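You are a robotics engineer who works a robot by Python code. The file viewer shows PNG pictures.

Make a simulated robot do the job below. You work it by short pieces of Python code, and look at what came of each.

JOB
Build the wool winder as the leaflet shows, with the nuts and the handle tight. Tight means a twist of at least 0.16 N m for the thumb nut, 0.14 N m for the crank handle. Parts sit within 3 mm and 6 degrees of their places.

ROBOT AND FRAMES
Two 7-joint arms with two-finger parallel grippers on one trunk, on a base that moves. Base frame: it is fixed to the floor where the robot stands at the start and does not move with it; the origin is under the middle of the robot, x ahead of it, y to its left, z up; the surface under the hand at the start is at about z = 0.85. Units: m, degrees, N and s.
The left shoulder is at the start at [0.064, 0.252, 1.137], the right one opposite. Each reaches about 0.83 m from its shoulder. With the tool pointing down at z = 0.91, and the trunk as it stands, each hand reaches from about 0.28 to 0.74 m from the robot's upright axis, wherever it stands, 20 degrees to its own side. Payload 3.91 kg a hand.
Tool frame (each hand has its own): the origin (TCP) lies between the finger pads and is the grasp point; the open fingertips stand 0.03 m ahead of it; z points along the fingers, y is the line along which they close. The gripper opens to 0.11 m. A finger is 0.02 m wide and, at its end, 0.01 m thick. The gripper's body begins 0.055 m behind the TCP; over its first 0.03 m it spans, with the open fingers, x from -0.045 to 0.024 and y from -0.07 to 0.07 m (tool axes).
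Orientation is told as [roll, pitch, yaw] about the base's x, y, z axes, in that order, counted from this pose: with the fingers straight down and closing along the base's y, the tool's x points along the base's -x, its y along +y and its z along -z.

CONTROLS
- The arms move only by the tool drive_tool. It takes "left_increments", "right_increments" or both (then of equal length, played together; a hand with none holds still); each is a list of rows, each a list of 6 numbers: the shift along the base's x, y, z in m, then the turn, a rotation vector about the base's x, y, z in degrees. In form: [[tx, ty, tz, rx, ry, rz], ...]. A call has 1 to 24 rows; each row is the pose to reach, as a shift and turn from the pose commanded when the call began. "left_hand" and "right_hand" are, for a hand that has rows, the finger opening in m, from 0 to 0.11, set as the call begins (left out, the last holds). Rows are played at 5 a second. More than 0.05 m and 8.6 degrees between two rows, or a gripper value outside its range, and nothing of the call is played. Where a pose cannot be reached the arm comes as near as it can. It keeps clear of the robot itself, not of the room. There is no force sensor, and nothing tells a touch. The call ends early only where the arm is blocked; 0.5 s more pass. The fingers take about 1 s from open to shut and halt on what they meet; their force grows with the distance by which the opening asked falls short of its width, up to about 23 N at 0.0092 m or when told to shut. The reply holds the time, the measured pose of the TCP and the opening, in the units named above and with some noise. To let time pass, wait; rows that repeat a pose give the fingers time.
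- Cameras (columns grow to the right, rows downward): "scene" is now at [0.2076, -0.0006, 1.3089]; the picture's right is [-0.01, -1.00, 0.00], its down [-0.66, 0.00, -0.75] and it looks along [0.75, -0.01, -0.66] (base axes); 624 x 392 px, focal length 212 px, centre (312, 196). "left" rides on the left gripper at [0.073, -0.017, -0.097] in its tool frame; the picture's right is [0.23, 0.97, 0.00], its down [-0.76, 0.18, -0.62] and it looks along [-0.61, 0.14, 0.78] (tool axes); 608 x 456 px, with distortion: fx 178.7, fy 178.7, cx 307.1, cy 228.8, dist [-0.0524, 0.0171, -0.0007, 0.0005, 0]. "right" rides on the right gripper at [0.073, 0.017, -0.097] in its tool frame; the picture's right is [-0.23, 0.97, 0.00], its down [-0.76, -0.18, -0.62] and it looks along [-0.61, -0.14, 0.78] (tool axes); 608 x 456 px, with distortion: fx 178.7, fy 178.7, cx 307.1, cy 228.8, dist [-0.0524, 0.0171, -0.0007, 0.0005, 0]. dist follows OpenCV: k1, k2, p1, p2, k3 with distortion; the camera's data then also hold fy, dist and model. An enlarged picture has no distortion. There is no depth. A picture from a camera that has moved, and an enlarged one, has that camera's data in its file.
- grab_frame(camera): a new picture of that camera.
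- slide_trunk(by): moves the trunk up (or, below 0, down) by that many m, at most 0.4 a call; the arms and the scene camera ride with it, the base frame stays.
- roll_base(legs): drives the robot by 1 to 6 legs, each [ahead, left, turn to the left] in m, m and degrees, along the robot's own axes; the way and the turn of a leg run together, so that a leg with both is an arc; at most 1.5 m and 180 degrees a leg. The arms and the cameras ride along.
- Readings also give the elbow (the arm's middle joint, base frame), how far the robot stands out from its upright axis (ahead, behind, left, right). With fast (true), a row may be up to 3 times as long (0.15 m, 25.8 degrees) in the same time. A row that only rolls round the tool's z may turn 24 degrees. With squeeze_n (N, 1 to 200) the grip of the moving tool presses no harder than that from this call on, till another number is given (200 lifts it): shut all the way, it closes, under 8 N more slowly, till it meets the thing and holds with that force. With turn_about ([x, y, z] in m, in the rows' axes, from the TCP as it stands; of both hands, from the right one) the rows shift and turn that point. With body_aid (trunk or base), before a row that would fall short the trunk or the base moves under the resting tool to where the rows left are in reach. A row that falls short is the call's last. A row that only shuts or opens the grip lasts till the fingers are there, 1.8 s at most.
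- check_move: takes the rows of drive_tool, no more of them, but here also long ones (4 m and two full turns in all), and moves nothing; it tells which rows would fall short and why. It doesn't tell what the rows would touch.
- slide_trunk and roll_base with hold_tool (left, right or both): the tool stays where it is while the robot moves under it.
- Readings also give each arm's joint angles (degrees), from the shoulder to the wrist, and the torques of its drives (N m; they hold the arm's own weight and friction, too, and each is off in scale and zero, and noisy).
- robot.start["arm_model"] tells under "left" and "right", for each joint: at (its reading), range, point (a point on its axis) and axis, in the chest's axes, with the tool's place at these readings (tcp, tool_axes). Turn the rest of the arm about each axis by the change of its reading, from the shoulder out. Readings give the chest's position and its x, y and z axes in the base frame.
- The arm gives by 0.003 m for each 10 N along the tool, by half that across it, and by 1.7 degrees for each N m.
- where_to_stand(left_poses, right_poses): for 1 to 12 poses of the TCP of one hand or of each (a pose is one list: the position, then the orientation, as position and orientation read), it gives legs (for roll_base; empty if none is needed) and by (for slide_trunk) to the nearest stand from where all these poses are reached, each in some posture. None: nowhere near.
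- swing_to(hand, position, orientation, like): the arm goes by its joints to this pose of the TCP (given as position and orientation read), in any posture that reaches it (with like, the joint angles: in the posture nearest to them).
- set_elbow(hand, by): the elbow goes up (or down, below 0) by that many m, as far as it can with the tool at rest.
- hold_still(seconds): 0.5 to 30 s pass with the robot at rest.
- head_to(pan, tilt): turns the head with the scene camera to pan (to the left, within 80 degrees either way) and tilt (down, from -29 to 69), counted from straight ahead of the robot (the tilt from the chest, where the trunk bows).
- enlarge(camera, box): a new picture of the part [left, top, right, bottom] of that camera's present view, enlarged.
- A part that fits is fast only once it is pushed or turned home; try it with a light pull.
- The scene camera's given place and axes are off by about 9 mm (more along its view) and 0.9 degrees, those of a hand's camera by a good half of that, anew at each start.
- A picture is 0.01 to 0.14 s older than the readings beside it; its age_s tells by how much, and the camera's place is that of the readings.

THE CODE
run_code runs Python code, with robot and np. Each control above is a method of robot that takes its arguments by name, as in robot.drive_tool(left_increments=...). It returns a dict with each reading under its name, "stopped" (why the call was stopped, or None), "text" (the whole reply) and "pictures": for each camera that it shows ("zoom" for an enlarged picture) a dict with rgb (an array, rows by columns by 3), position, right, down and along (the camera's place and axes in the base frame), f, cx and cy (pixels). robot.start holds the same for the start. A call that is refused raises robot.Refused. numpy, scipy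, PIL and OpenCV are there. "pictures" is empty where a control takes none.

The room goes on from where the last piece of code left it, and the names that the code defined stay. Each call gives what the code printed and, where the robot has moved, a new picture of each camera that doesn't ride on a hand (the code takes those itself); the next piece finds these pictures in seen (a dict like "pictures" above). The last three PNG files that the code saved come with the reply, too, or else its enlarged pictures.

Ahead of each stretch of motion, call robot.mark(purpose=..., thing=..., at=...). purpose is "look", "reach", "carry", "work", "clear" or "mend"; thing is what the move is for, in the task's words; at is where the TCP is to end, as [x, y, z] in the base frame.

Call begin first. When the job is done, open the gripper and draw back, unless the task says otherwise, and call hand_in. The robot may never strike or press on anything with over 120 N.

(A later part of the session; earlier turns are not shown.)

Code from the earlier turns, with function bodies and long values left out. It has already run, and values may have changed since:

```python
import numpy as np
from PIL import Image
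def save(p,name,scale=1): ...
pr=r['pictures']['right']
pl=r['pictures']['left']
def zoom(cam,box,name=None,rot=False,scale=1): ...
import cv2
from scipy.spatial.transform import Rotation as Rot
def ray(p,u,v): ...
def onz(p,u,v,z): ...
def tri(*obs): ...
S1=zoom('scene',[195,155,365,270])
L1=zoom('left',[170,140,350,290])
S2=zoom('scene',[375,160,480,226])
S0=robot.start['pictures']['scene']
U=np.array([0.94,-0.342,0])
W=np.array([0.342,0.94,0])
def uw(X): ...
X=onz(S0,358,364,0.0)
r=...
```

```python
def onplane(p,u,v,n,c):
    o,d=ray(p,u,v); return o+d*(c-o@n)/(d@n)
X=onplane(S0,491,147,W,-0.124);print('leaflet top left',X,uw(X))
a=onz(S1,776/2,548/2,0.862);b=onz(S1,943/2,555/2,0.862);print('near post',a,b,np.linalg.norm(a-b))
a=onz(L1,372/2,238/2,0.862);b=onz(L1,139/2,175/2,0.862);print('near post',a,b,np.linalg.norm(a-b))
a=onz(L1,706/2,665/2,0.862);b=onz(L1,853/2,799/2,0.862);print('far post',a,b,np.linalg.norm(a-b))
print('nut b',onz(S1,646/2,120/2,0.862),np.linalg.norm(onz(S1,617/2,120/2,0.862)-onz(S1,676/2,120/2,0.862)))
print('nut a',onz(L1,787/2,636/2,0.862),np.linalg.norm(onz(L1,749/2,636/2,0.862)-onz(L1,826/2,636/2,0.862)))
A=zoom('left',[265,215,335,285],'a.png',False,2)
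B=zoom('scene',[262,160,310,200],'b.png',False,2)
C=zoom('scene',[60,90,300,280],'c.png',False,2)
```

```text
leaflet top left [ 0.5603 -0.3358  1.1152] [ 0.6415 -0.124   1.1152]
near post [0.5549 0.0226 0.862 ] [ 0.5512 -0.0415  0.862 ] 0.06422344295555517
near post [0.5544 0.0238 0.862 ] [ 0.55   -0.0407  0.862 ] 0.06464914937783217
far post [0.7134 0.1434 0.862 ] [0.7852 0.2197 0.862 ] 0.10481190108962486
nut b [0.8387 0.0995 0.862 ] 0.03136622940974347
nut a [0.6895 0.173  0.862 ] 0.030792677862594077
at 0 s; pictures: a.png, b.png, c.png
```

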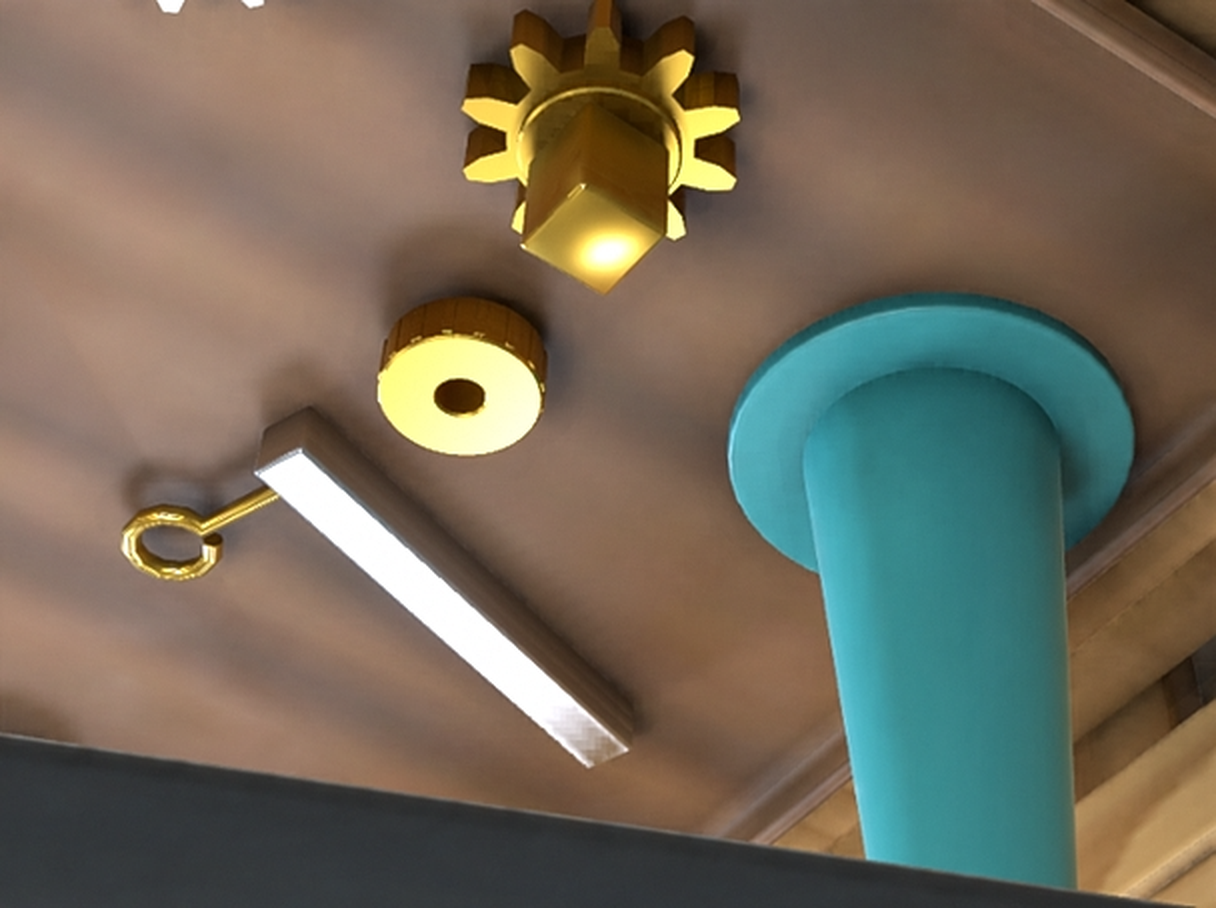

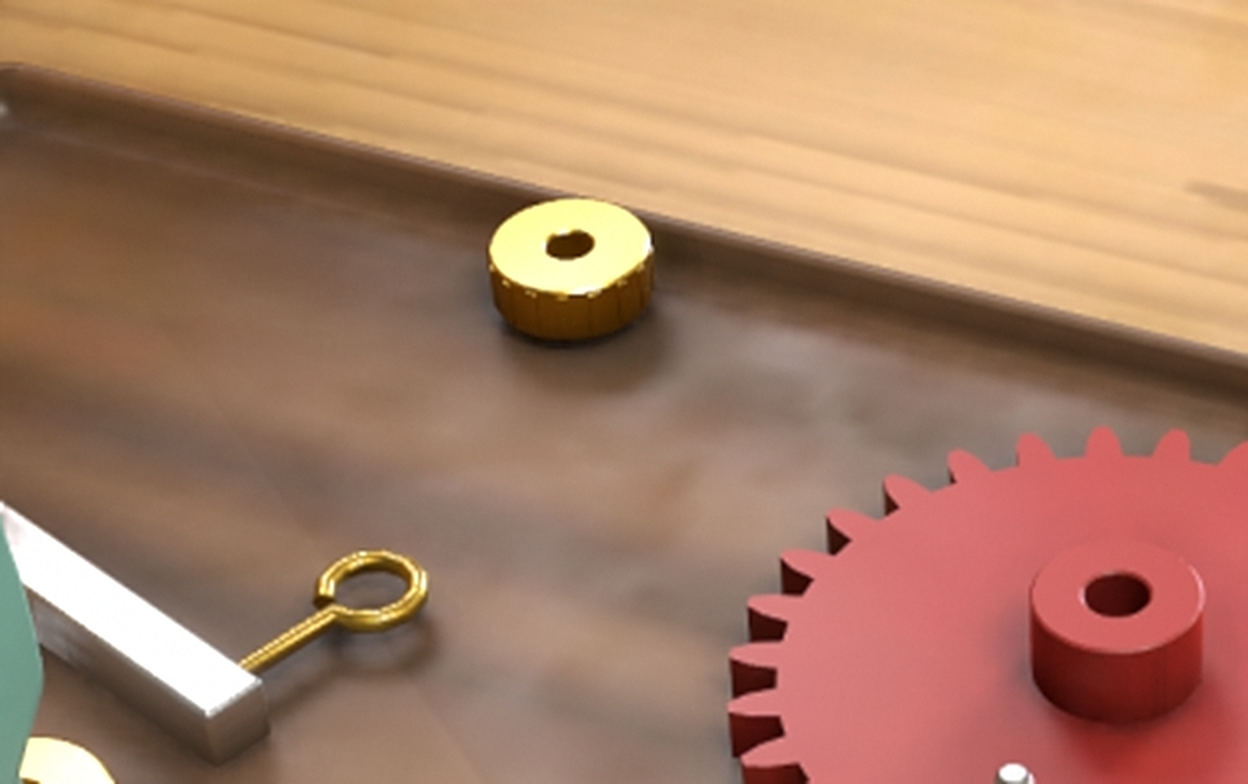

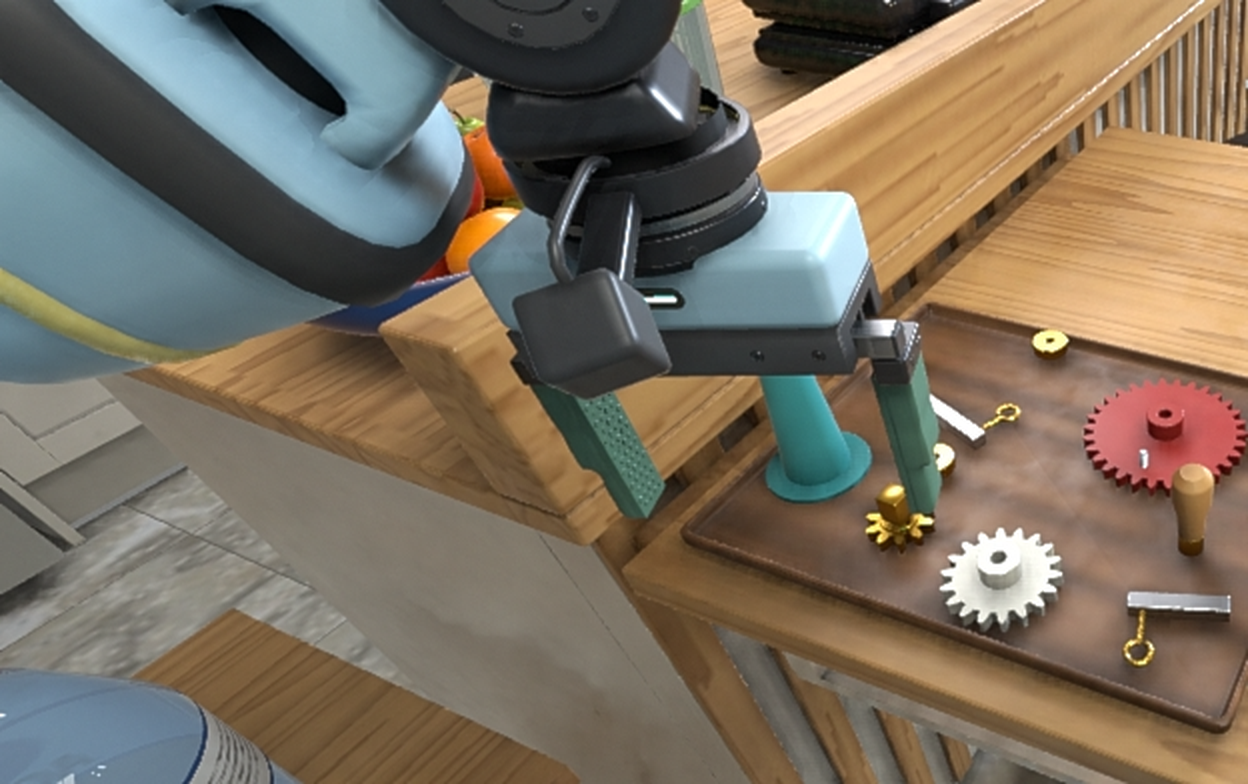

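```python
D=zoom('right',[440,150,600,330],'a.png',True,2)
print(D['rgb'].shape)
AM=robot.start['arm_model']
def rotm(ax,deg): return Rot.from_rotvec(np.array(ax)/np.linalg.norm(ax)*np.radians(deg)).as_matrix()
R0=np.diag([-1.,1,-1])
def Rof(rpy): return Rot.from_euler('xyz',rpy,degrees=True).as_matrix()@R0
def rpyof(R): return Rot.from_matrix(R@R0.T).as_euler('xyz',degrees=True)
def fk_chest(h,q):
    m=AM[h];R=np.eye(3);t=np.zeros(3);pts=[];axs=[]
    for i in range(7):
        p=np.array(m['point'][i]);a=np.array(m['axis'][i]);a=a/np.linalg.norm(a)
        pts.append(R@p+t);axs.append(R@a)
        Ri=rotm(a,q[i]-m['at'][i]); t=R@(p-Ri@p)+t; R=R@Ri
    return R@np.array(m['tcp'])+t, R@np.array(m['tool_axes']).T, np.array(pts), np.array(axs)
def fk(h,q,ch):
    cp,cR=ch; p,R,pts,axs=fk_chest(h,q)
    return cp+cR@p,cR@R,cp+pts@cR.T,axs@cR.T
def chest(r): return np.array(r['chest position']),np.array(r['chest axes']).T
ch0=chest(robot.start)
for h in ['left','right']:
    p,R,pts,axs=fk(h,robot.start[h+'_joint angles'],ch0);print(p,rpyof(R));print(pts)
for by in [0.0]:
    r=robot.check_move(left_increments=[[0.5,0,-0.15,0,0,0]]);print(r['text']);print(r.keys())
```

```text
(454, 608, 3)
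[0.4673 0.1676 1.0679] [-0.1327  0.0813 -0.0585]
[[0.0633 0.1819 1.1355]
 [0.0633 0.2519 1.1355]
 [0.1425 0.3125 1.1381]
 [0.3444 0.4315 1.1547]
 [0.4026 0.3546 1.1902]
 [0.4675 0.1679 1.2579]
 [0.4675 0.1679 1.2029]]
[ 0.311  -0.1917  1.1979] [-0.0177  0.0074  0.0115]
[[ 0.0633 -0.1821  1.1355]
 [ 0.0633 -0.2521  1.1355]
 [ 0.1311 -0.3209  1.1607]
 [ 0.3011 -0.4623  1.2398]
 [ 0.3202 -0.3804  1.299 ]
 [ 0.3111 -0.1916  1.3878]
 [ 0.311  -0.1917  1.3328]]
left hand would fall short: row 1 (row 1: the arm is stretched; short by 0.283 m and 0.0 degrees; no clear posture reaches the last pose from here; it does with the base 0.3 m ahead and 0.0 to the left and the trunk moved by -0.15; with body_aid the robot looks for a place from which the rows are in reach)
dict_keys(['stopped', 'text', 'left hand would fall short', 'pictures'])
at 0 s; pictures: scene, a.png
```

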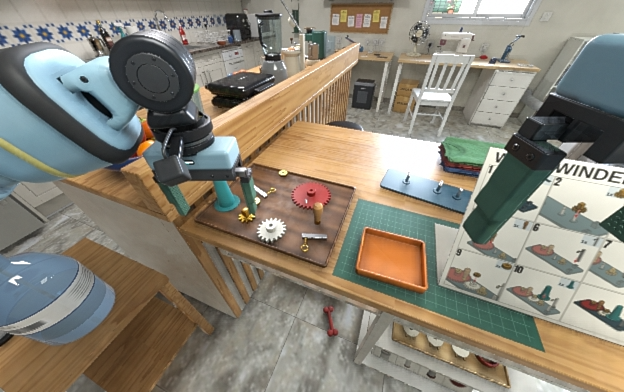

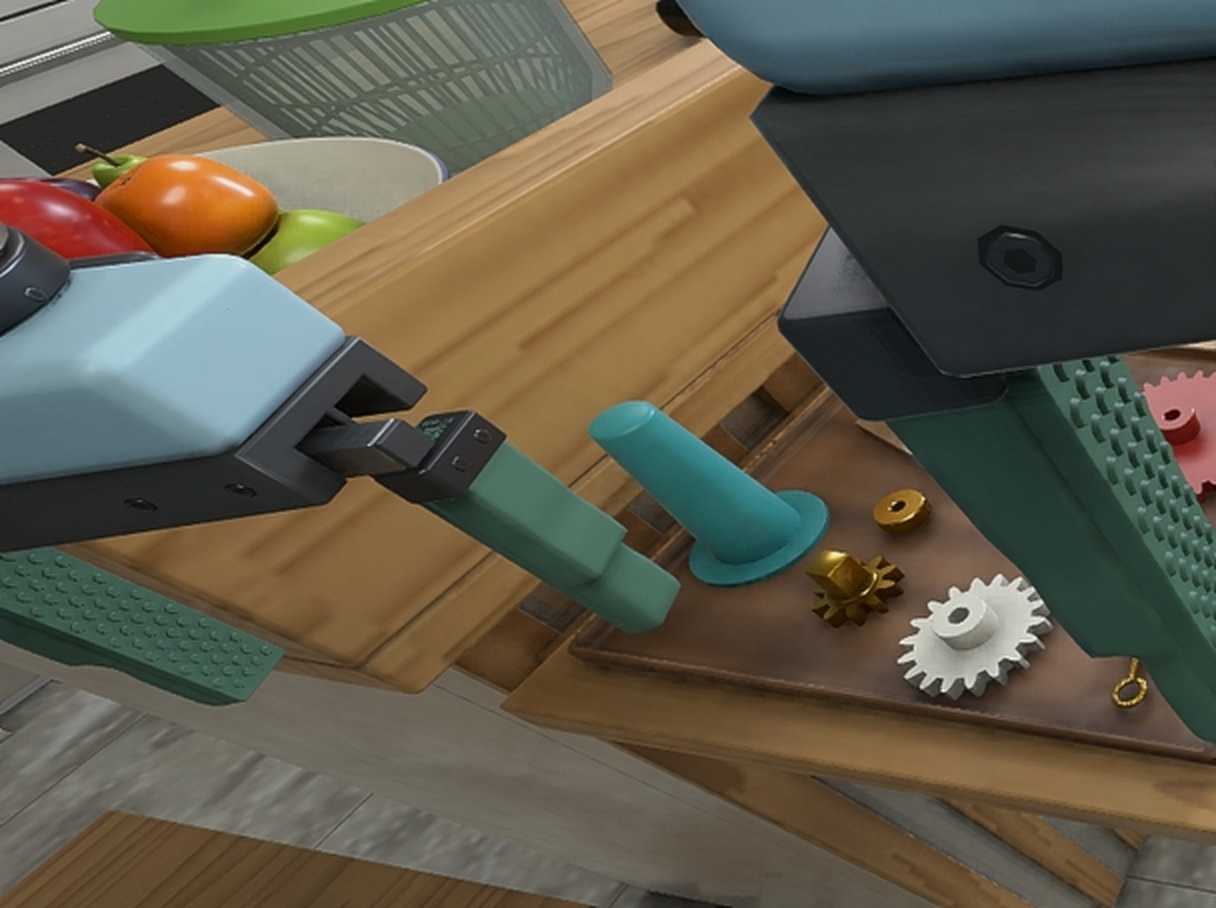

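```python
def rr(u,v): return (608-u/2-1,454-v/2-1)
X,e=tri((D,*rr(420,692)),(C,587/2,545/2));print('counter corner',X,uw(X),e)
wc=uw(X)[1]
X,e=tri((D,*rr(503,707)),(C,623/2,572/2));print('table corner',X,uw(X),e)
X=onplane(C,455/2,348/2,W,wc);print('ledge top',X,uw(X))
X=onplane(D,*rr(740,70),W,wc);print('ledge top',X,uw(X))
X,e=tri((D,*rr(622,422)),(pl,652/2,600/2));print('cone top?',X,uw(X),e)
print('cone',onz(S1,264/2,324/2,0.855), onz(L1,1000/2,660/2,0.855))
X,e=tri((D,*rr(838,565)),(S1,385/2,373/2),(L1,848/2,564/2));print('pinion top',X,uw(X),e)
X,e=tri((D,*rr(958,615)),(S1,561/2,478/2),(L1,638/2,384/2));print('white',X,uw(X),e)
X,e=tri((D,*rr(900,508)),(L1,787/2,636/2));print('nut a',X,uw(X),e)

from scipy.optimize import least_squares
def ik(h,p,R,ch,q0,wq=0.0003,margin=4):
    lo=np.array(AM[h]['range'])[:,0]+margin;hi=np.array(AM[h]['range'])[:,1]-margin
    q0=np.clip(q0,lo+1e-3,hi-1e-3)
    def f(q):
        pp,RR,_,_=fk(h,q,ch)
        return np.r_[(pp-p)*1000,Rot.from_matrix(RR@R.T).as_rotvec(degrees=True)*2,wq*(q-q0)*10]
    s=least_squares(f,q0,bounds=(lo,hi),max_nfev=60)
    return s.x,np.linalg.norm(s.fun[:6])
def chest_at(x,y,hd,dz=0):
    Rz=rotm([0,0,1],hd);return np.array([x,y,0])+Rz@(ch0[0]-[0.0025,-0.0017,0])+[0,0,dz],Rz@ch0[1]
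def fromuw(u,w,z): return U*u+W*w+[0,0,z]
def leaf_clear(pts):
    # distance of arm centre line to leaflet board
    s=np.linspace(0,1,12)
    board=np.array([fromuw(0.485+0.157*a,-0.124-0.42*b,0.85+0.265*a) for a in s for b in np.linspace(0,1,20)])
    line=np.concatenate([pts[i]+np.outer(s,pts[j]-pts[i]) for i,j in [(1,3),(3,4),(4,5)]])
    return np.min(np.linalg.norm(line[:,None]-board[None],axis=2))
ql=np.array(robot.start['left_joint angles']);qr=np.array(robot.start['right_joint angles'])
T=dict(pinion=([0.632,0.187,0.89],[0,0,-20]),red=([0.72,0,0.89],[0,0,-20]),nutb=([0.839,0.1,0.885],[0,0,-20]),cone=([0.68,0.28,0.94],[0,0,-20]),white=([0.58,0.107,0.89],[0,0,-20]),handle=([0.62,-0.02,0.91],[0,0,-20]),
 a=([0.782,-0.328,0.92],[0,0,-30]),c=([0.703,-0.461,0.92],[0,0,-30]),sock=([0.68,-0.56,0.96],[0,0,-30]))
for (u,w,hd) in [(0.2,-0.1,-20),(0.2,-0.1,-40),(0.17,-0.1,-60),(0.2,0,-50)]:
    B=fromuw(u,w,0);ch=chest_at(B[0],B[1],hd);print(u,w,hd)
    for n,(p,o) in T.items():
        q,e=ik('left',np.array(p),Rof(o),ch,ql);pts=fk('left',q,ch)[2]
        print('  ',n,np.round(q),round(e,1),'elbow',uw(pts[3]),'leaf',round(leaf_clear(pts),3))
```

```text
counter corner [0.5929 0.3813 0.8684] [0.4269 0.5612 0.8684] [3.8, 3.8]
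table corner [0.6009 0.3767 0.8313] [0.4361 0.5596 0.8313] [3.6, 3.6]
ledge top [0.594  0.3809 1.0321] [0.4281 0.5612 1.0321]
ledge top [0.9672 0.2452 1.0137] [0.8253 0.5612 1.0137]
cone top? [0.6812 0.2497 0.9744] [0.5549 0.4677 0.9744] [17.5, 17.5]
cone [0.6895 0.2605 0.855 ] [0.6896 0.2623 0.855 ]
pinion top [0.6402 0.1895 0.866 ] [0.537  0.3971 0.866 ] [7.5, 5.1, 3.0]
white [0.5806 0.1074 0.8687] [0.5091 0.2995 0.8687] [5.0, 3.3, 1.8]
nut a [0.6933 0.1738 0.85  ] [0.5923 0.4005 0.85  ] [5.7, 5.7]
0.2 -0.1 -20
   pinion [105.  98. -90. 122.  85. -79.  24.] 0.0 elbow [0.2426 0.4873 1.1395] leaf 0.438
   red [102.  63. -80. 107.  82. -88.  44.] 0.0 elbow [0.434  0.4364 1.0935] leaf 0.373
   nutb [103.  60. -80.  74.  84. -87.  14.] 0.0 elbow [0.4498 0.4264 1.0956] leaf 0.438
   cone [110. 100. -85. 104.  91. -88.   4.] 0.0 elbow [0.2351 0.4868 1.1408] leaf 0.438
   white [103.  94. -89. 137.  81. -81.  44.] 0.0 elbow [0.2704 0.4877 1.1338] leaf 0.434
   handle [102.  67. -80. 129.  83. -91.  61.] 0.0 elbow [0.4152 0.4479 1.0995] leaf 0.32
   a [112.   2. -84.  43.  83. -90.  30.] 0.0 elbow [0.5938 0.1353 1.1115] leaf 0.196
   c [114. -19. -90.  26.  88. -84.  35.] 10.4 elbow [0.5655 0.0168 1.121 ] leaf 0.075
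   sock [117. -19. -90.  36.  88. -68.  46.] 52.3 elbow [0.5658 0.0168 1.1359] leaf 0.052
0.2 -0.1 -40
   pinion [ 113.  135. -100.  128.   84.  -78.   13.] 0.0 elbow [0.231  0.4319 1.1447] leaf 0.36
   red [105.  98. -90. 123.  85. -79.  45.] 0.0 elbow [0.4416 0.4372 1.1393] leaf 0.36
   nutb [105.  96. -90.  91.  91. -78.  15.] 0.0 elbow [0.4563 0.4323 1.1362] leaf 0.36
   cone [120. 133. -91. 107.  88. -91.  -6.] 0.0 elbow [0.2408 0.4352 1.1236] leaf 0.36
   white [ 53. 133. -75. 140.  99. -38.  26.] 13.2 elbow [0.3562 0.393  1.3243] leaf 0.36
   handle [ 62. 106. -51. 140.  91. -72.  58.] 8.8 elbow [0.4335 0.4325 1.2023] leaf 0.323
   a [107.  40. -78.  80.  82. -94.  49.] 0.0 elbow [0.6635 0.2066 1.0943] leaf 0.218
   c [110.  19. -82.  67.  82. -93.  58.] 0.0 elbow [0.6742 0.0798 1.0999] leaf 0.137
   sock [117.  -8. -83.  26.  84. -93.  44.] 0.0 elbow [ 0.6242 -0.0647  1.1383] leaf 0.044
0.17 -0.1 -60
   pinion [  51.  143. -112.  120.  151.  -20.  -40.] 0.0 elbow [0.4381 0.2968 1.3588] leaf 0.297
   red [113. 130. -99. 123.  85. -79.  34.] 0.0 elbow [0.4097 0.388  1.1419] leaf 0.297
   nutb [ 117.  123. -100.   89.   90.  -80.    6.] 0.0 elbow [0.4508 0.3817 1.1304] leaf 0.297
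   cone [  57.  143. -114.   97.  158.  -41.  -53.] 0.0 elbow [0.4185 0.3128 1.3448] leaf 0.297
   white [  35.  143. -104.  139.  160.   -4.  -41.] 5.5 elbow [0.492  0.253  1.3803] leaf 0.297
   handle [ 59. 139. -79. 140. 104. -41.  37.] 11.8 elbow [0.4434 0.3159 1.3346] leaf 0.297
   a [104.  73. -79.  95.  86. -90.  51.] 0.0 elbow [0.6731 0.2139 1.1142] leaf 0.22
   c [106.  52. -78.  87.  83. -93.  65.] 0.0 elbow [0.7094 0.0956 1.0977] leaf 0.152
   sock [112.  33. -78.  66.  83. -97.  62.] 0.0 elbow [ 0.7064 -0.0131  1.118 ] leaf 0.117
0.2 0 -50
   pinion [ 33. 142. -84. 140. 125. -12.  -1.] 9.4 elbow [0.4732 0.3976 1.3795] leaf 0.392
   red [102. 103. -89. 134.  83. -78.  62.] 0.0 elbow [0.5097 0.4969 1.1472] leaf 0.373
   nutb [108. 107. -94. 108.  89. -77.  31.] 0.0 elbow [0.4815 0.5075 1.1438] leaf 0.392
   cone [ 87. 143. -90. 121. 103. -72.   5.] 21.0 elbow [0.3052 0.4913 1.2577] leaf 0.392
   white [ 22. 138. -68. 140. 153. -23. -14.] 51.2 elbow [0.5292 0.384  1.3622] leaf 0.392
   handle [ 25. 112. -20. 140. 104. -63.  69.] 32.8 elbow [0.5633 0.4443 1.2493] leaf 0.319
   a [107.  43. -79.  82.  82. -93.  59.] 0.0 elbow [0.7085 0.2345 1.0965] leaf 0.221
   c [110.  18. -82.  61.  82. -92.  62.] 0.0 elbow [0.6973 0.0909 1.1025] leaf 0.147
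   sock [117. -12. -75.  11.  75. -89.  42.] 9.4 elbow [ 0.6077 -0.0549  1.1427] leaf 0.044
at 0 s; pictures: none, as the robot has not moved
```

```python
r=robot.grab_frame(camera='left');print(r.keys());print(r['text']);print({k:v for k,v in r['pictures']['left'].items() if k!='rgb'})
P=[];
for i in range(8):
    p=robot.grab_frame(camera='left')['pictures']['left'];P.append(np.r_[p['position'],p['along'],p['right']])
print(np.array(P))
Q=[]
for i in range(6):
    r=robot.hold_still(seconds=0.5);Q.append(np.r_[r['left_position'],r['left_orientation'],r['left_width'],r['left_joint torques'],r['robot x, y, heading']])
print(np.array(Q));print(r['text']); print(r['left_position'],r['left_joint angles'])
```

```text
dict_keys(['stopped', 'text', 'taken', 'pictures'])
taken
{'position': array([0.3959, 0.1497, 1.1653]), 'right': array([-0.2276,  0.9737, -0.0017]), 'down': array([0.7622, 0.1792, 0.6221]), 'along': array([ 0.6061,  0.1403, -0.7829]), 'f': 178.7, 'cx': 307.1, 'cy': 228.8, 'fy': 178.7, 'dist': array([-0.0524,  0.0171, -0.0007,  0.0005,  0.    ]), 'model': 'radial', 'age_s': 0.104}
[[ 0.3959  0.1497  1.1653  0.6061  0.1403 -0.7829 -0.2276  0.9737 -0.0017]
 [ 0.3959  0.1497  1.1653  0.6061  0.1403 -0.7829 -0.2276  0.9737 -0.0017]
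 [ 0.3959  0.1497  1.1653  0.6061  0.1403 -0.7829 -0.2276  0.9737 -0.0017]
 [ 0.3959  0.1497  1.1653  0.6061  0.1403 -0.7829 -0.2276  0.9737 -0.0017]
 [ 0.3959  0.1497  1.1653  0.6061  0.1403 -0.7829 -0.2276  0.9737 -0.0017]
 [ 0.3959  0.1497  1.1653  0.6061  0.1403 -0.7829 -0.2276  0.9737 -0.0017]
 [ 0.3959  0.1497  1.1653  0.6061  0.1403 -0.7829 -0.2276  0.9737 -0.0017]
 [ 0.3959  0.1497  1.1653  0.6061  0.1403 -0.7829 -0.2276  0.9737 -0.0017]]
[[ 0.4678  0.1681  1.0693 -0.1    -0.1     0.      0.1099 16.35    0.36    9.73   -0.44    0.05    0.08    0.02    0.0025 -0.0017 -0.1   ]
 [ 0.4678  0.168   1.0693 -0.1    -0.1     0.      0.1099 16.36    0.41    9.76   -0.45    0.05    0.07    0.03    0.0025 -0.0017 -0.1   ]
 [ 0.4678  0.1681  1.0693 -0.1    -0.1     0.      0.1099 16.33    0.46    9.74   -0.45    0.04    0.07    0.03    0.0025 -0.0017 -0.1   ]
 [ 0.4678  0.1681  1.0693 -0.1    -0.1     0.      0.1099 16.34    0.38    9.76   -0.52    0.05    0.09    0.04    0.0025 -0.0017 -0.1   ]
 [ 0.4678  0.1681  1.0693 -0.1    -0.1     0.      0.1099 16.33    0.32    9.73   -0.51    0.06    0.1     0.03    0.0025 -0.0017 -0.1   ]
 [ 0.4678  0.1681  1.0693 -0.1    -0.1     0.      0.1099 16.26    0.38    9.7    -0.51    0.05    0.09    0.03    0.0025 -0.0017 -0.1   ]]
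clock: 3.1
left_position: [0.4678, 0.1681, 1.0693]
left_orientation: [-0.1, -0.1, 0.0]
left_width: 0.1099
left_joint angles: [118.7, 37.4, -70.9, 106.7, 97.7, -108.8, 70.8]
left_joint torques: [16.26, 0.38, 9.7, -0.51, 0.05, 0.09, 0.03]
left_elbow: [0.347, 0.4296, 1.1546]
right_position: [0.3117, -0.191, 1.1994]
right_orientation: [0.0, 0.0, 0.0]
right_width: 0.1099
right_joint angles: [137.2, 43.5, -60.4, 123.0, -50.3, 115.2, -87.2]
right_joint torques: [11.51, -1.27, 5.9, -2.66, 0.06, -0.01, -0.01]
right_elbow: [0.3057, -0.4617, 1.2421]
trunk travel left (down, up): [-0.4, 0.114]
robot x, y, heading: [0.0025, -0.0017, -0.1]
stands out: [0.515, 0.291, 0.504, 0.537]
chest position: [0.0454, -0.0001, 1.1445]
chest axes: [[0.8926, 0.0, -0.4508], [0.0, 1.0, 0.0], [0.4508, 0.0, 0.8926]]
head pan, tilt: [-0.4, 41.6]
[0.4678, 0.1681, 1.0693] [118.7, 37.4, -70.9, 106.7, 97.7, -108.8, 70.8]
at 3 s; pictures: scene
```

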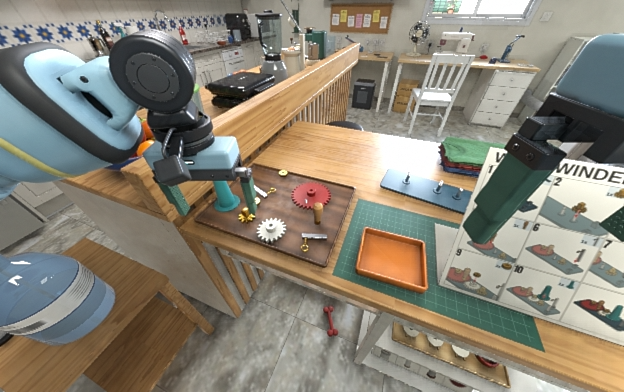

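```python
from scipy import ndimage as ndi
from PIL import ImageDraw
CAL={'left':np.zeros(6),'right':np.zeros(6),'scene':np.zeros(6)}   # dt (m, cam axes), dr (rad, cam axes)
def pose(p,cal=None):
    R=np.array([p['right'],p['down'],p['along']],float).T
    u,_,vt=np.linalg.svd(R);R=u@vt
    c=CAL[p['cam']] if cal is None else cal
    return np.array(p['position'])+R@c[:3],R@Rot.from_rotvec(c[3:]).as_matrix()
def proj(p,X,cal=None):
    o,R=pose(p,cal);Y=(np.atleast_2d(X)-o)@R;x=Y[:,0]/Y[:,2];y=Y[:,1]/Y[:,2]
    if p.get('dist') is not None:
        k1,k2,p1,p2,k3=p['dist'];r2=x*x+y*y;s=1+k1*r2+k2*r2*r2
        x,y=x*s+2*p1*x*y+p2*(r2+2*x*x),y*s+p1*(r2+2*y*y)+2*p2*x*y
    out=np.c_[p['f']*x+p['cx'],p.get('fy',p['f'])*y+p['cy']]
    return out[0] if np.ndim(X)==1 else out
def rays(p,uv,cal=None):
    o,R=pose(p,cal);uv=np.atleast_2d(uv).astype(float)
    if p.get('dist') is not None:
        K=np.array([[p['f'],0,p['cx']],[0,p.get('fy',p['f']),p['cy']],[0,0,1.]])
        xy=cv2.undistortPointsIter(uv[:,None],K,np.array(p['dist'],float),None,None,(3,100,1e-9))[:,0]
    else: xy=(uv-[p['cx'],p['cy']])/p['f']
    d=np.c_[xy,np.ones(len(xy))]@R.T
    return o,d/np.linalg.norm(d,axis=1)[:,None]
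def ray(p,u,v):
    o,d=rays(p,[u,v]);return o,d[0]
PIC={}
def grab(cam,name=None):
    p=robot.grab_frame(camera=cam)['pictures'][cam];p['cam']=cam
    if name: PIC[name]=p
    return p
def zat(cam,X,name,mag=6,base=None):
    g=base or grab(cam);H,Wd=g['rgb'].shape[:2]
    u,v=proj(g,np.array(X,float)) if len(X)==3 else X
    w,h=Wd/mag/2,H/mag/2
    u=np.clip(u,w,Wd-w);v=np.clip(v,h,H-h)
    p=robot.enlarge(camera=cam,box=[int(round(u-w)),int(round(v-h)),int(round(u+w)),int(round(v+h))])['pictures']['zoom'];p['cam']=cam
    PIC[name]=p;return p
def show(p,name,pts=None,scale=2,crop=None,lines=None):
    if isinstance(p,str): p=PIC[p]
    im=Image.fromarray(p['rgb'].astype(np.uint8))
    x0,y0=0,0
    if crop: im=im.crop(crop);x0,y0=crop[:2]
    im=im.resize((int(im.width*scale),int(im.height*scale)),Image.BICUBIC);d=ImageDraw.Draw(im)
    f=lambda a:((a[0]-x0+0.5)*scale-0.5,(a[1]-y0+0.5)*scale-0.5)
    if pts is not None:
        for a in np.atleast_2d(pts):
            x,y=f(a);d.ellipse([x-1.2,y-1.2,x+1.2,y+1.2],fill=(255,0,255))
    for L in (lines or []): d.line([f(a) for a in L],fill=(0,255,0),width=1)
    if name: im.save(name)
    return im
def sheet(ims,name,cols=2):
    w=max(i.width for i in ims);h=max(i.height for i in ims);rows=(len(ims)+cols-1)//cols
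    S=Image.new('RGB',(w*cols,h*rows))
    for k,i in enumerate(ims): S.paste(i,((k%cols)*w,(k//cols)*h))
    S.save(name)
for p in (S0,S1,S2,B,C):
    if isinstance(p,dict): p['cam']='scene'
L1['cam']='left';pl['cam']='left';A['cam']='left';pr['cam']='right';D['cam']='right'
ST0=r
g=grab('left','g0')
zat('left',[0.58,0.107,0.874],'white0',base=g);zat('left',[0.66,0.18,0.865],'pin0',base=g);zat('left',[0.55,0,0.86],'short0',base=g)
zat('left',(226,200),'f1_0',base=g);zat('left',(375,232),'f2_0',base=g);zat('left',(60,240),'pina0',base=g)
sheet([show(n,None,scale=1) for n in ['white0','pin0','short0','pina0']],'a.png')
show('f1_0','b.png');show('f2_0','c.png')
for n in ['white0','f1_0','pina0']: print({k:v for k,v in PIC[n].items() if k in('f','cx','cy','along')},PIC[n]['rgb'].shape)
```

```text
{'along': array([ 0.6061,  0.1403, -0.783 ]), 'f': 1045.2, 'cx': 567.6, 'cy': 380.9} (454, 608, 3)
{'along': array([ 0.6061,  0.1403, -0.783 ]), 'f': 1025.0, 'cx': 781.1, 'cy': 396.9} (454, 608, 3)
{'along': array([ 0.6061,  0.1403, -0.783 ]), 'f': 1024.2, 'cx': 1755.3, 'cy': 158.9} (454, 608, 3)
at 3 s; pictures: a.png, b.png, c.png
```

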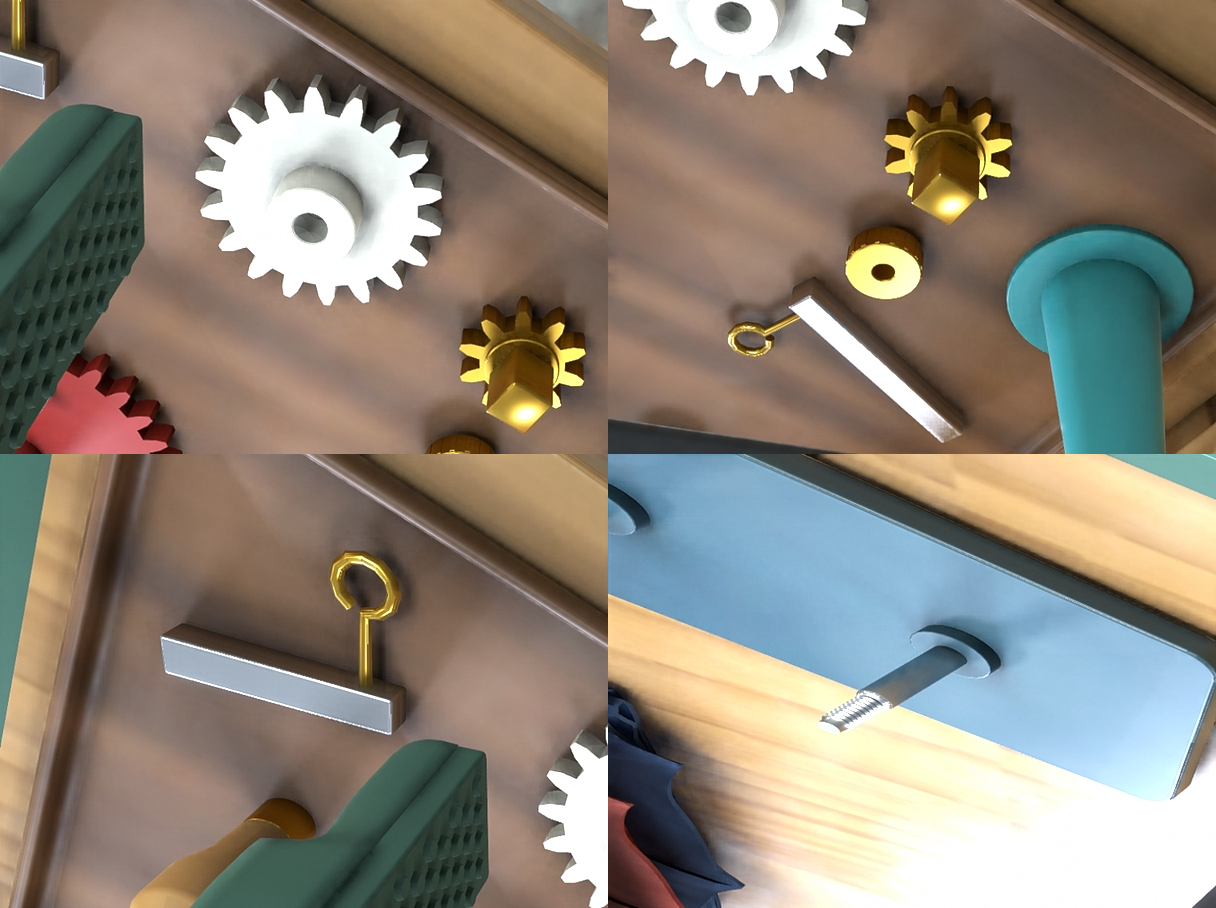

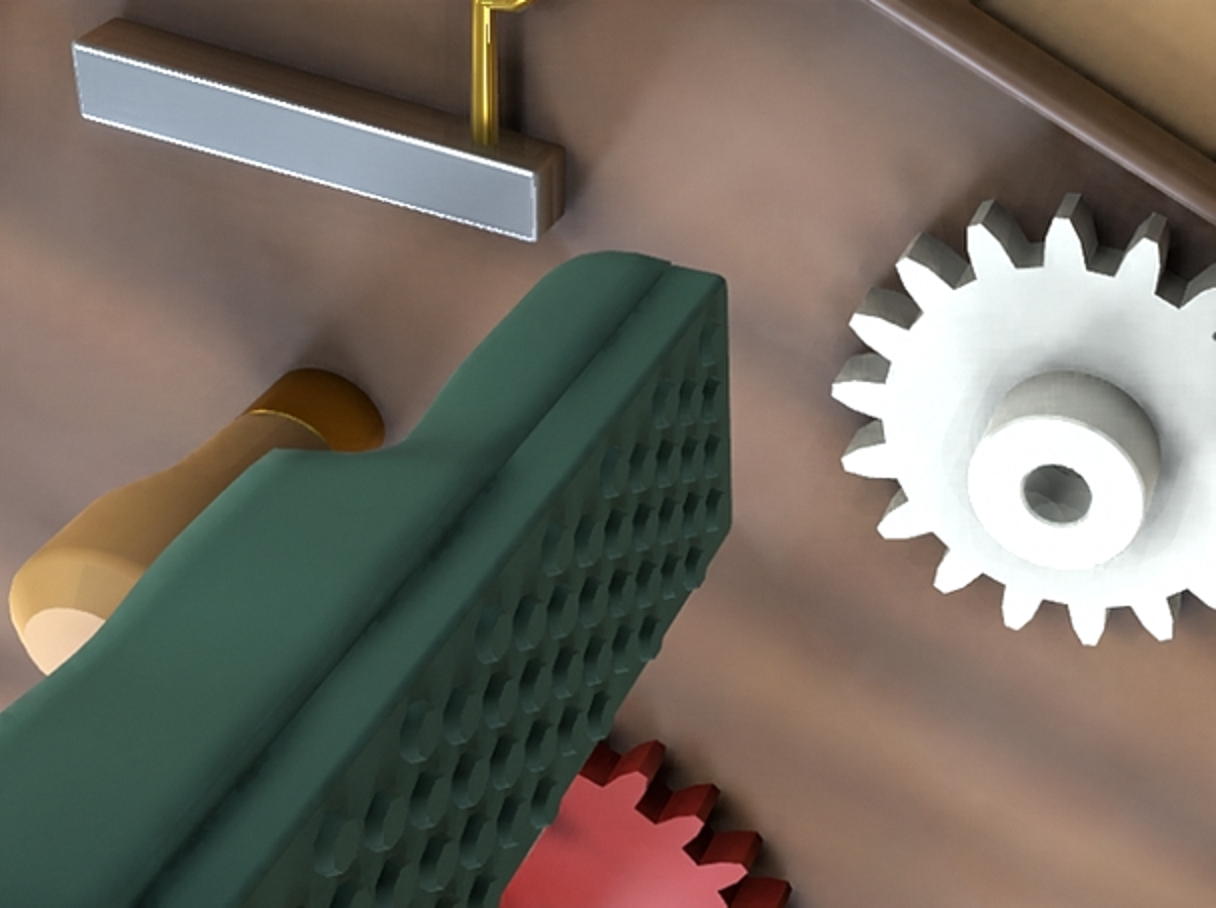

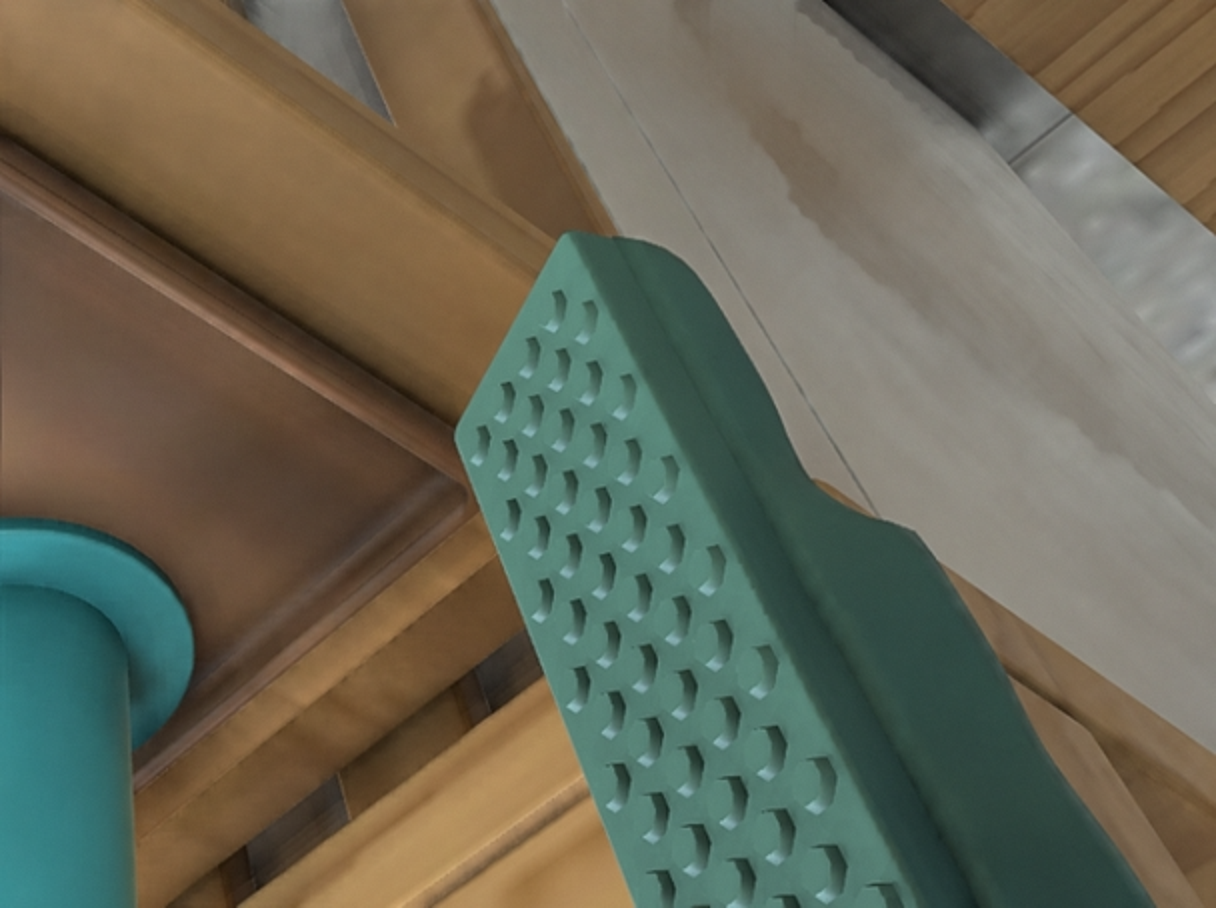

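```python
def px2(u,v,s=2): return ((u+0.5)/s-0.5,(v+0.5)/s-0.5)
Rt=Rof(ST0['left_orientation']);pt=np.array(ST0['left_position'])
o,Rc=pose(PIC['g0'],np.zeros(6))
print('cam in tool',Rt.T@(o-pt));print(Rt.T@Rc)
FING=[('f1_0',px2(728,276),[0.01,-0.055,0.03]),('f1_0',px2(733,528),[-0.01,-0.055,0.03]),('f2_0',px2(567,229),[0.01,0.055,0.03]),('f2_0',px2(453,436),[-0.01,0.055,0.03])]
for n,uv,X in FING:
    o,d=ray(PIC[n],*uv);o=Rt.T@(o-pt);d=Rt.T@d;print(X,o+d*(0.03-o[2])/d[2])
show('pin0','a.png',scale=6,crop=(260,70,440,240))
zat('scene',[0.635,0.187,0.87],'pinS');show('pinS','b.png',scale=2)
```

```text
cam in tool [ 0.0717 -0.0186 -0.0962]
[[ 0.2276 -0.7632 -0.6047]
 [ 0.9737  0.1782  0.1417]
 [-0.0004 -0.6211  0.7838]]
[0.01, -0.055, 0.03] [ 0.0041 -0.0588  0.03  ]
[-0.01, -0.055, 0.03] [-0.0155 -0.0588  0.03  ]
[0.01, 0.055, 0.03] [0.0037 0.0541 0.03  ]
[-0.01, 0.055, 0.03] [-0.0161  0.0541  0.03  ]
at 3 s; pictures: a.png, b.png
```

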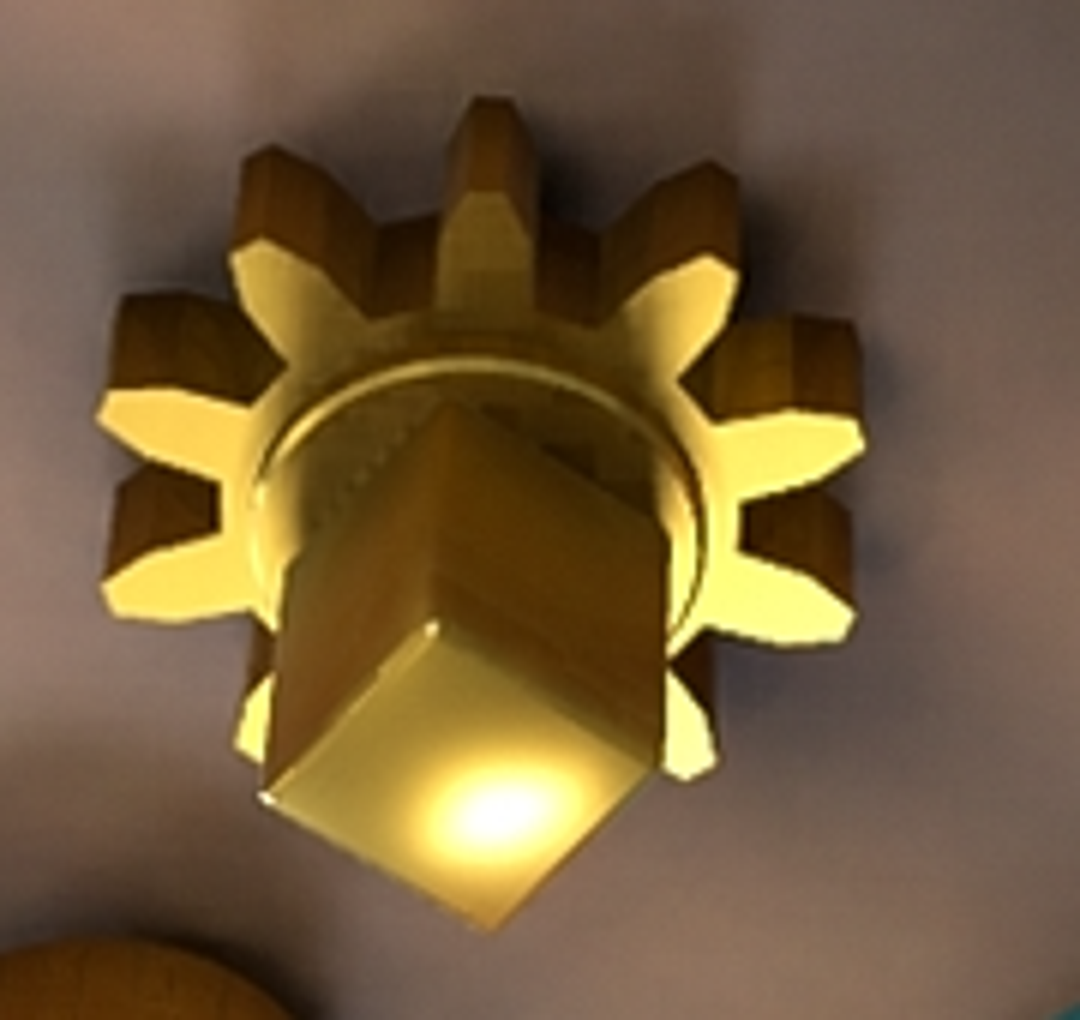

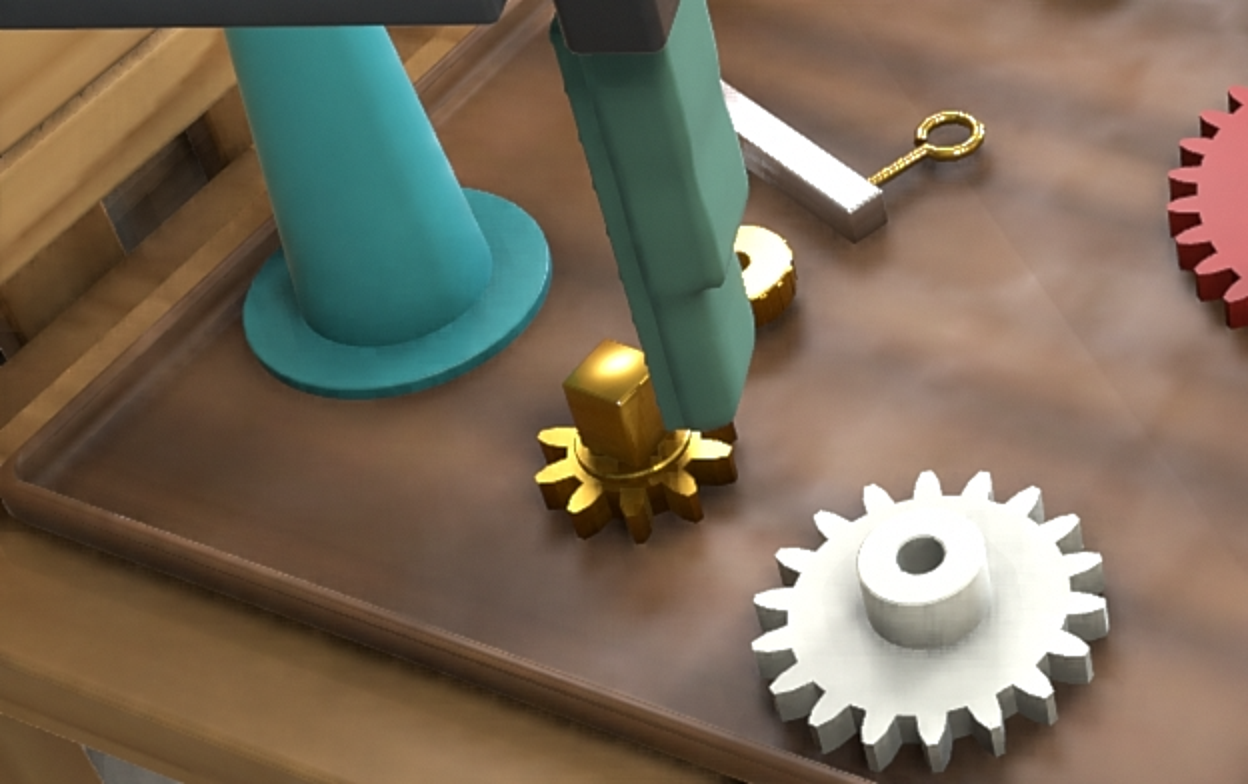

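```python
def pxc(u,v,crop,s): return ((u+0.5)/s-0.5+crop[0],(v+0.5)/s-0.5+crop[1])
OBS=[]  # (picture, feature, u, v)
for k,uv in enumerate([(432,620),(660,768),(492,937),(259,800)]): OBS.append(('pin0','sq%d'%k,*pxc(*uv,(260,70),6)))
sq=np.array([onz(PIC[o[0]],o[2],o[3],0.884) for o in OBS]);print(sq,sq.mean(0))
for k in range(4):
    d=sq[(k+1)%4]-sq[k];print(np.linalg.norm(d),np.degrees(np.arctan2(d[1],d[0])))
from scipy.spatial.transform import Slerp
ST=ST0
def cur(h='left'): return np.array(ST[h+'_position']),Rof(ST[h+'_orientation'])
def Ry(yaw): return Rof([0,0,yaw])
def path(p0,R0_,wps,v=0.04,w=8.0,rnd=0.04,ease=True,wroll=22):
    # wps: list of (pos,R); returns list of (pos,R) rows along a rounded path
    Ps=[np.array(p0,float)]+[np.array(a,float) for a,_ in wps];Rs=[R0_]+[b for _,b in wps]
    dp=[];dR=[]
    for i in range(len(Ps)-1):
        rv=Rot.from_matrix(Rs[i+1]@Rs[i].T).as_rotvec()
        for s in np.linspace(0,1,100,endpoint=False):
            dp.append(Ps[i]+s*(Ps[i+1]-Ps[i]));dR.append(Rot.from_rotvec(rv*s).as_matrix()@Rs[i])
    dp.append(Ps[-1]);dR.append(Rs[-1]);dp=np.array(dp)
    for i in range(1,len(Ps)-1):
        la=np.linalg.norm(Ps[i]-Ps[i-1]);lb=np.linalg.norm(Ps[i+1]-Ps[i])
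        if la<1e-4 or lb<1e-4: continue
        na=int(100*min(0.5,rnd/la));nb=int(100*min(0.5,rnd/lb))
        if na<2 or nb<2: continue
        A_=dp[100*i-na].copy();B_=dp[100*i+nb].copy()
        t=np.r_[np.linspace(0,.5,na,endpoint=False),np.linspace(.5,1,nb+1)][:,None]
        dp[100*i-na:100*i+nb+1]=(1-t)**2*A_+2*t*(1-t)*Ps[i]+t*t*B_
    RR=Rot.from_matrix(np.array(dR))
    c=np.maximum(np.linalg.norm(np.diff(dp,axis=0),axis=1)/v,np.degrees((RR[1:]*RR[:-1].inv()).magnitude())/w)+1e-9
    s=np.r_[0,np.cumsum(c)];L=s[-1]
    if ease and L>1.5:
        n=int(np.ceil(L+1));wt=np.ones(n);wt[0]=0.6;wt[-1]=0.4
    else:
        n=max(1,int(np.ceil(L)));wt=np.ones(n)
    ss=np.cumsum(wt)/wt.sum()*L;ss[-1]=L
    sl=Slerp(s,RR)
    return [(np.array([np.interp(x,s,dp[:,k]) for k in range(3)]),sl(min(x,L)).as_matrix()) for x in ss]
def torows(p0,R0_,poses): return [[float(x) for x in np.r_[p-p0,Rot.from_matrix(R@R0_.T).as_rotvec(degrees=True)]] for p,R in poses]
def brief(r,h='left'):
    print('t',r['clock'],'stopped',r['stopped'],'| pos',r[h+'_position'],'rpy',r[h+'_orientation'],'w',r[h+'_width'],'\n   q',r[h+'_joint angles'],'tau',r[h+'_joint torques'],'elbow',uw(r[h+'_elbow']),'chest z',r['chest position'][2])
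    for k in r:
        if 'short' in k or 'block' in k: print(k,r[k])
def play(poses,h='left',hand=None,ref=None,quiet=False,**kw):
    global ST
    p0,R0_=ref or cur(h)
    while poses:
        n=len(poses);k=n if n<=24 else int(np.ceil(n/np.ceil(n/24)))
        ch_,poses=poses[:k],poses[k:]
        a={h+'_increments':torows(p0,R0_,ch_)}
        if hand is not None: a[h+'_hand']=hand
        r=robot.drive_tool(**a,**kw);ST=r
        p0,R0_=ch_[-1]
        if r['stopped']: print(r['text']);break
    if not quiet: brief(ST,h)
    return ST
def go(wps,h='left',hand=None,v=0.04,w=8.0,rnd=0.04,ease=True,**kw):
    p0,R0_=cur(h);return play(path(p0,R0_,wps,v,w,rnd,ease),h,hand,**kw)
def chk(wps,h='left'):
    p0,R0_=cur(h);ps=path(p0,R0_,wps,0.1,20,ease=False)
    print(robot.check_move(**{h+'_increments':torows(p0,R0_,ps)})['text'])
chk([([0.625,0.18,1.02],Ry(48)),([0.632,0.187,0.9],Ry(48))])
```

```text
[[0.6185 0.1822 0.884 ]
 [0.6262 0.1972 0.884 ]
 [0.6411 0.1904 0.884 ]
 [0.6339 0.1751 0.884 ]] [0.6299 0.1862 0.884 ]
0.016826641906489737 62.760176526464036
0.016427594250415883 -24.511343722070244
0.016926371239113527 -115.41419993248256
0.016962282099002496 155.09444759410383
every row is in reach
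at 3 s; pictures: scene
```

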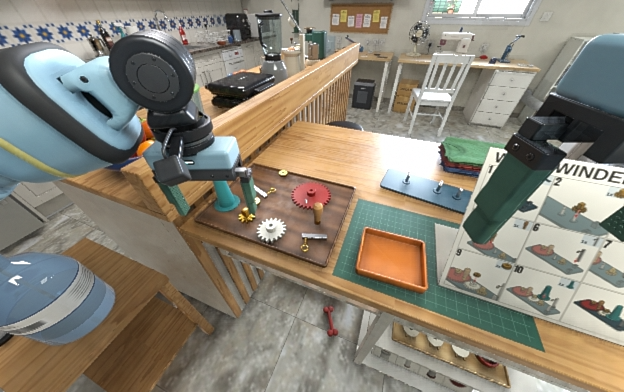

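```python
robot.mark(purpose='reach',thing='small brass gear (pinion)',at=[0.632,0.187,0.9])
go([([0.60,0.18,1.03],Ry(52)),([0.629,0.186,0.975],Ry(64.5))],hand=0.045)
def tool_from_cam(p):
    o,Rc=pose(p,np.zeros(6));return o,Rc
def camchk(h='left'):
    g=grab(h);p,R=cur(h);o,Rc=pose(g,np.zeros(6));print('cam in tool',R.T@(o-p),(R.T@Rc)[:,2]);return g
g=camchk();PIC['g1']=g;ST1=ST
show(g,'a.png')
zat('left',[0.632,0.187,0.87],'pin1',base=g);zat('left',[0.69,0.173,0.862],'nut1',base=g);zat('left',[0.58,0.107,0.874],'white1',base=g)
zat('left',[0.745,0.124,0.856],'ring1',base=g);zat('left',[0.72,0,0.877],'red1',base=g);zat('left',[0.55,0,0.86],'short1',base=g)
sheet([show(n,None,scale=1) for n in ['pin1','nut1','white1','ring1','red1','short1']],'b.png')
```

```text
t 5.5 stopped None | pos [0.627, 0.1839, 0.9739] rpy [-0.1, 0.2, 64.6] w 0.0444 
   q [116.6, 24.7, -85.0, 65.9, 88.1, -94.4, 105.7] tau [21.06, 0.74, 9.17, 0.36, -0.03, 0.22, 0.08] elbow [0.2286 0.4682 1.1375] chest z 1.1471
cam in tool [ 0.0717 -0.0188 -0.0965] [-0.6072  0.1416  0.7819]
at 5 s; pictures: scene, a.png, b.png
```

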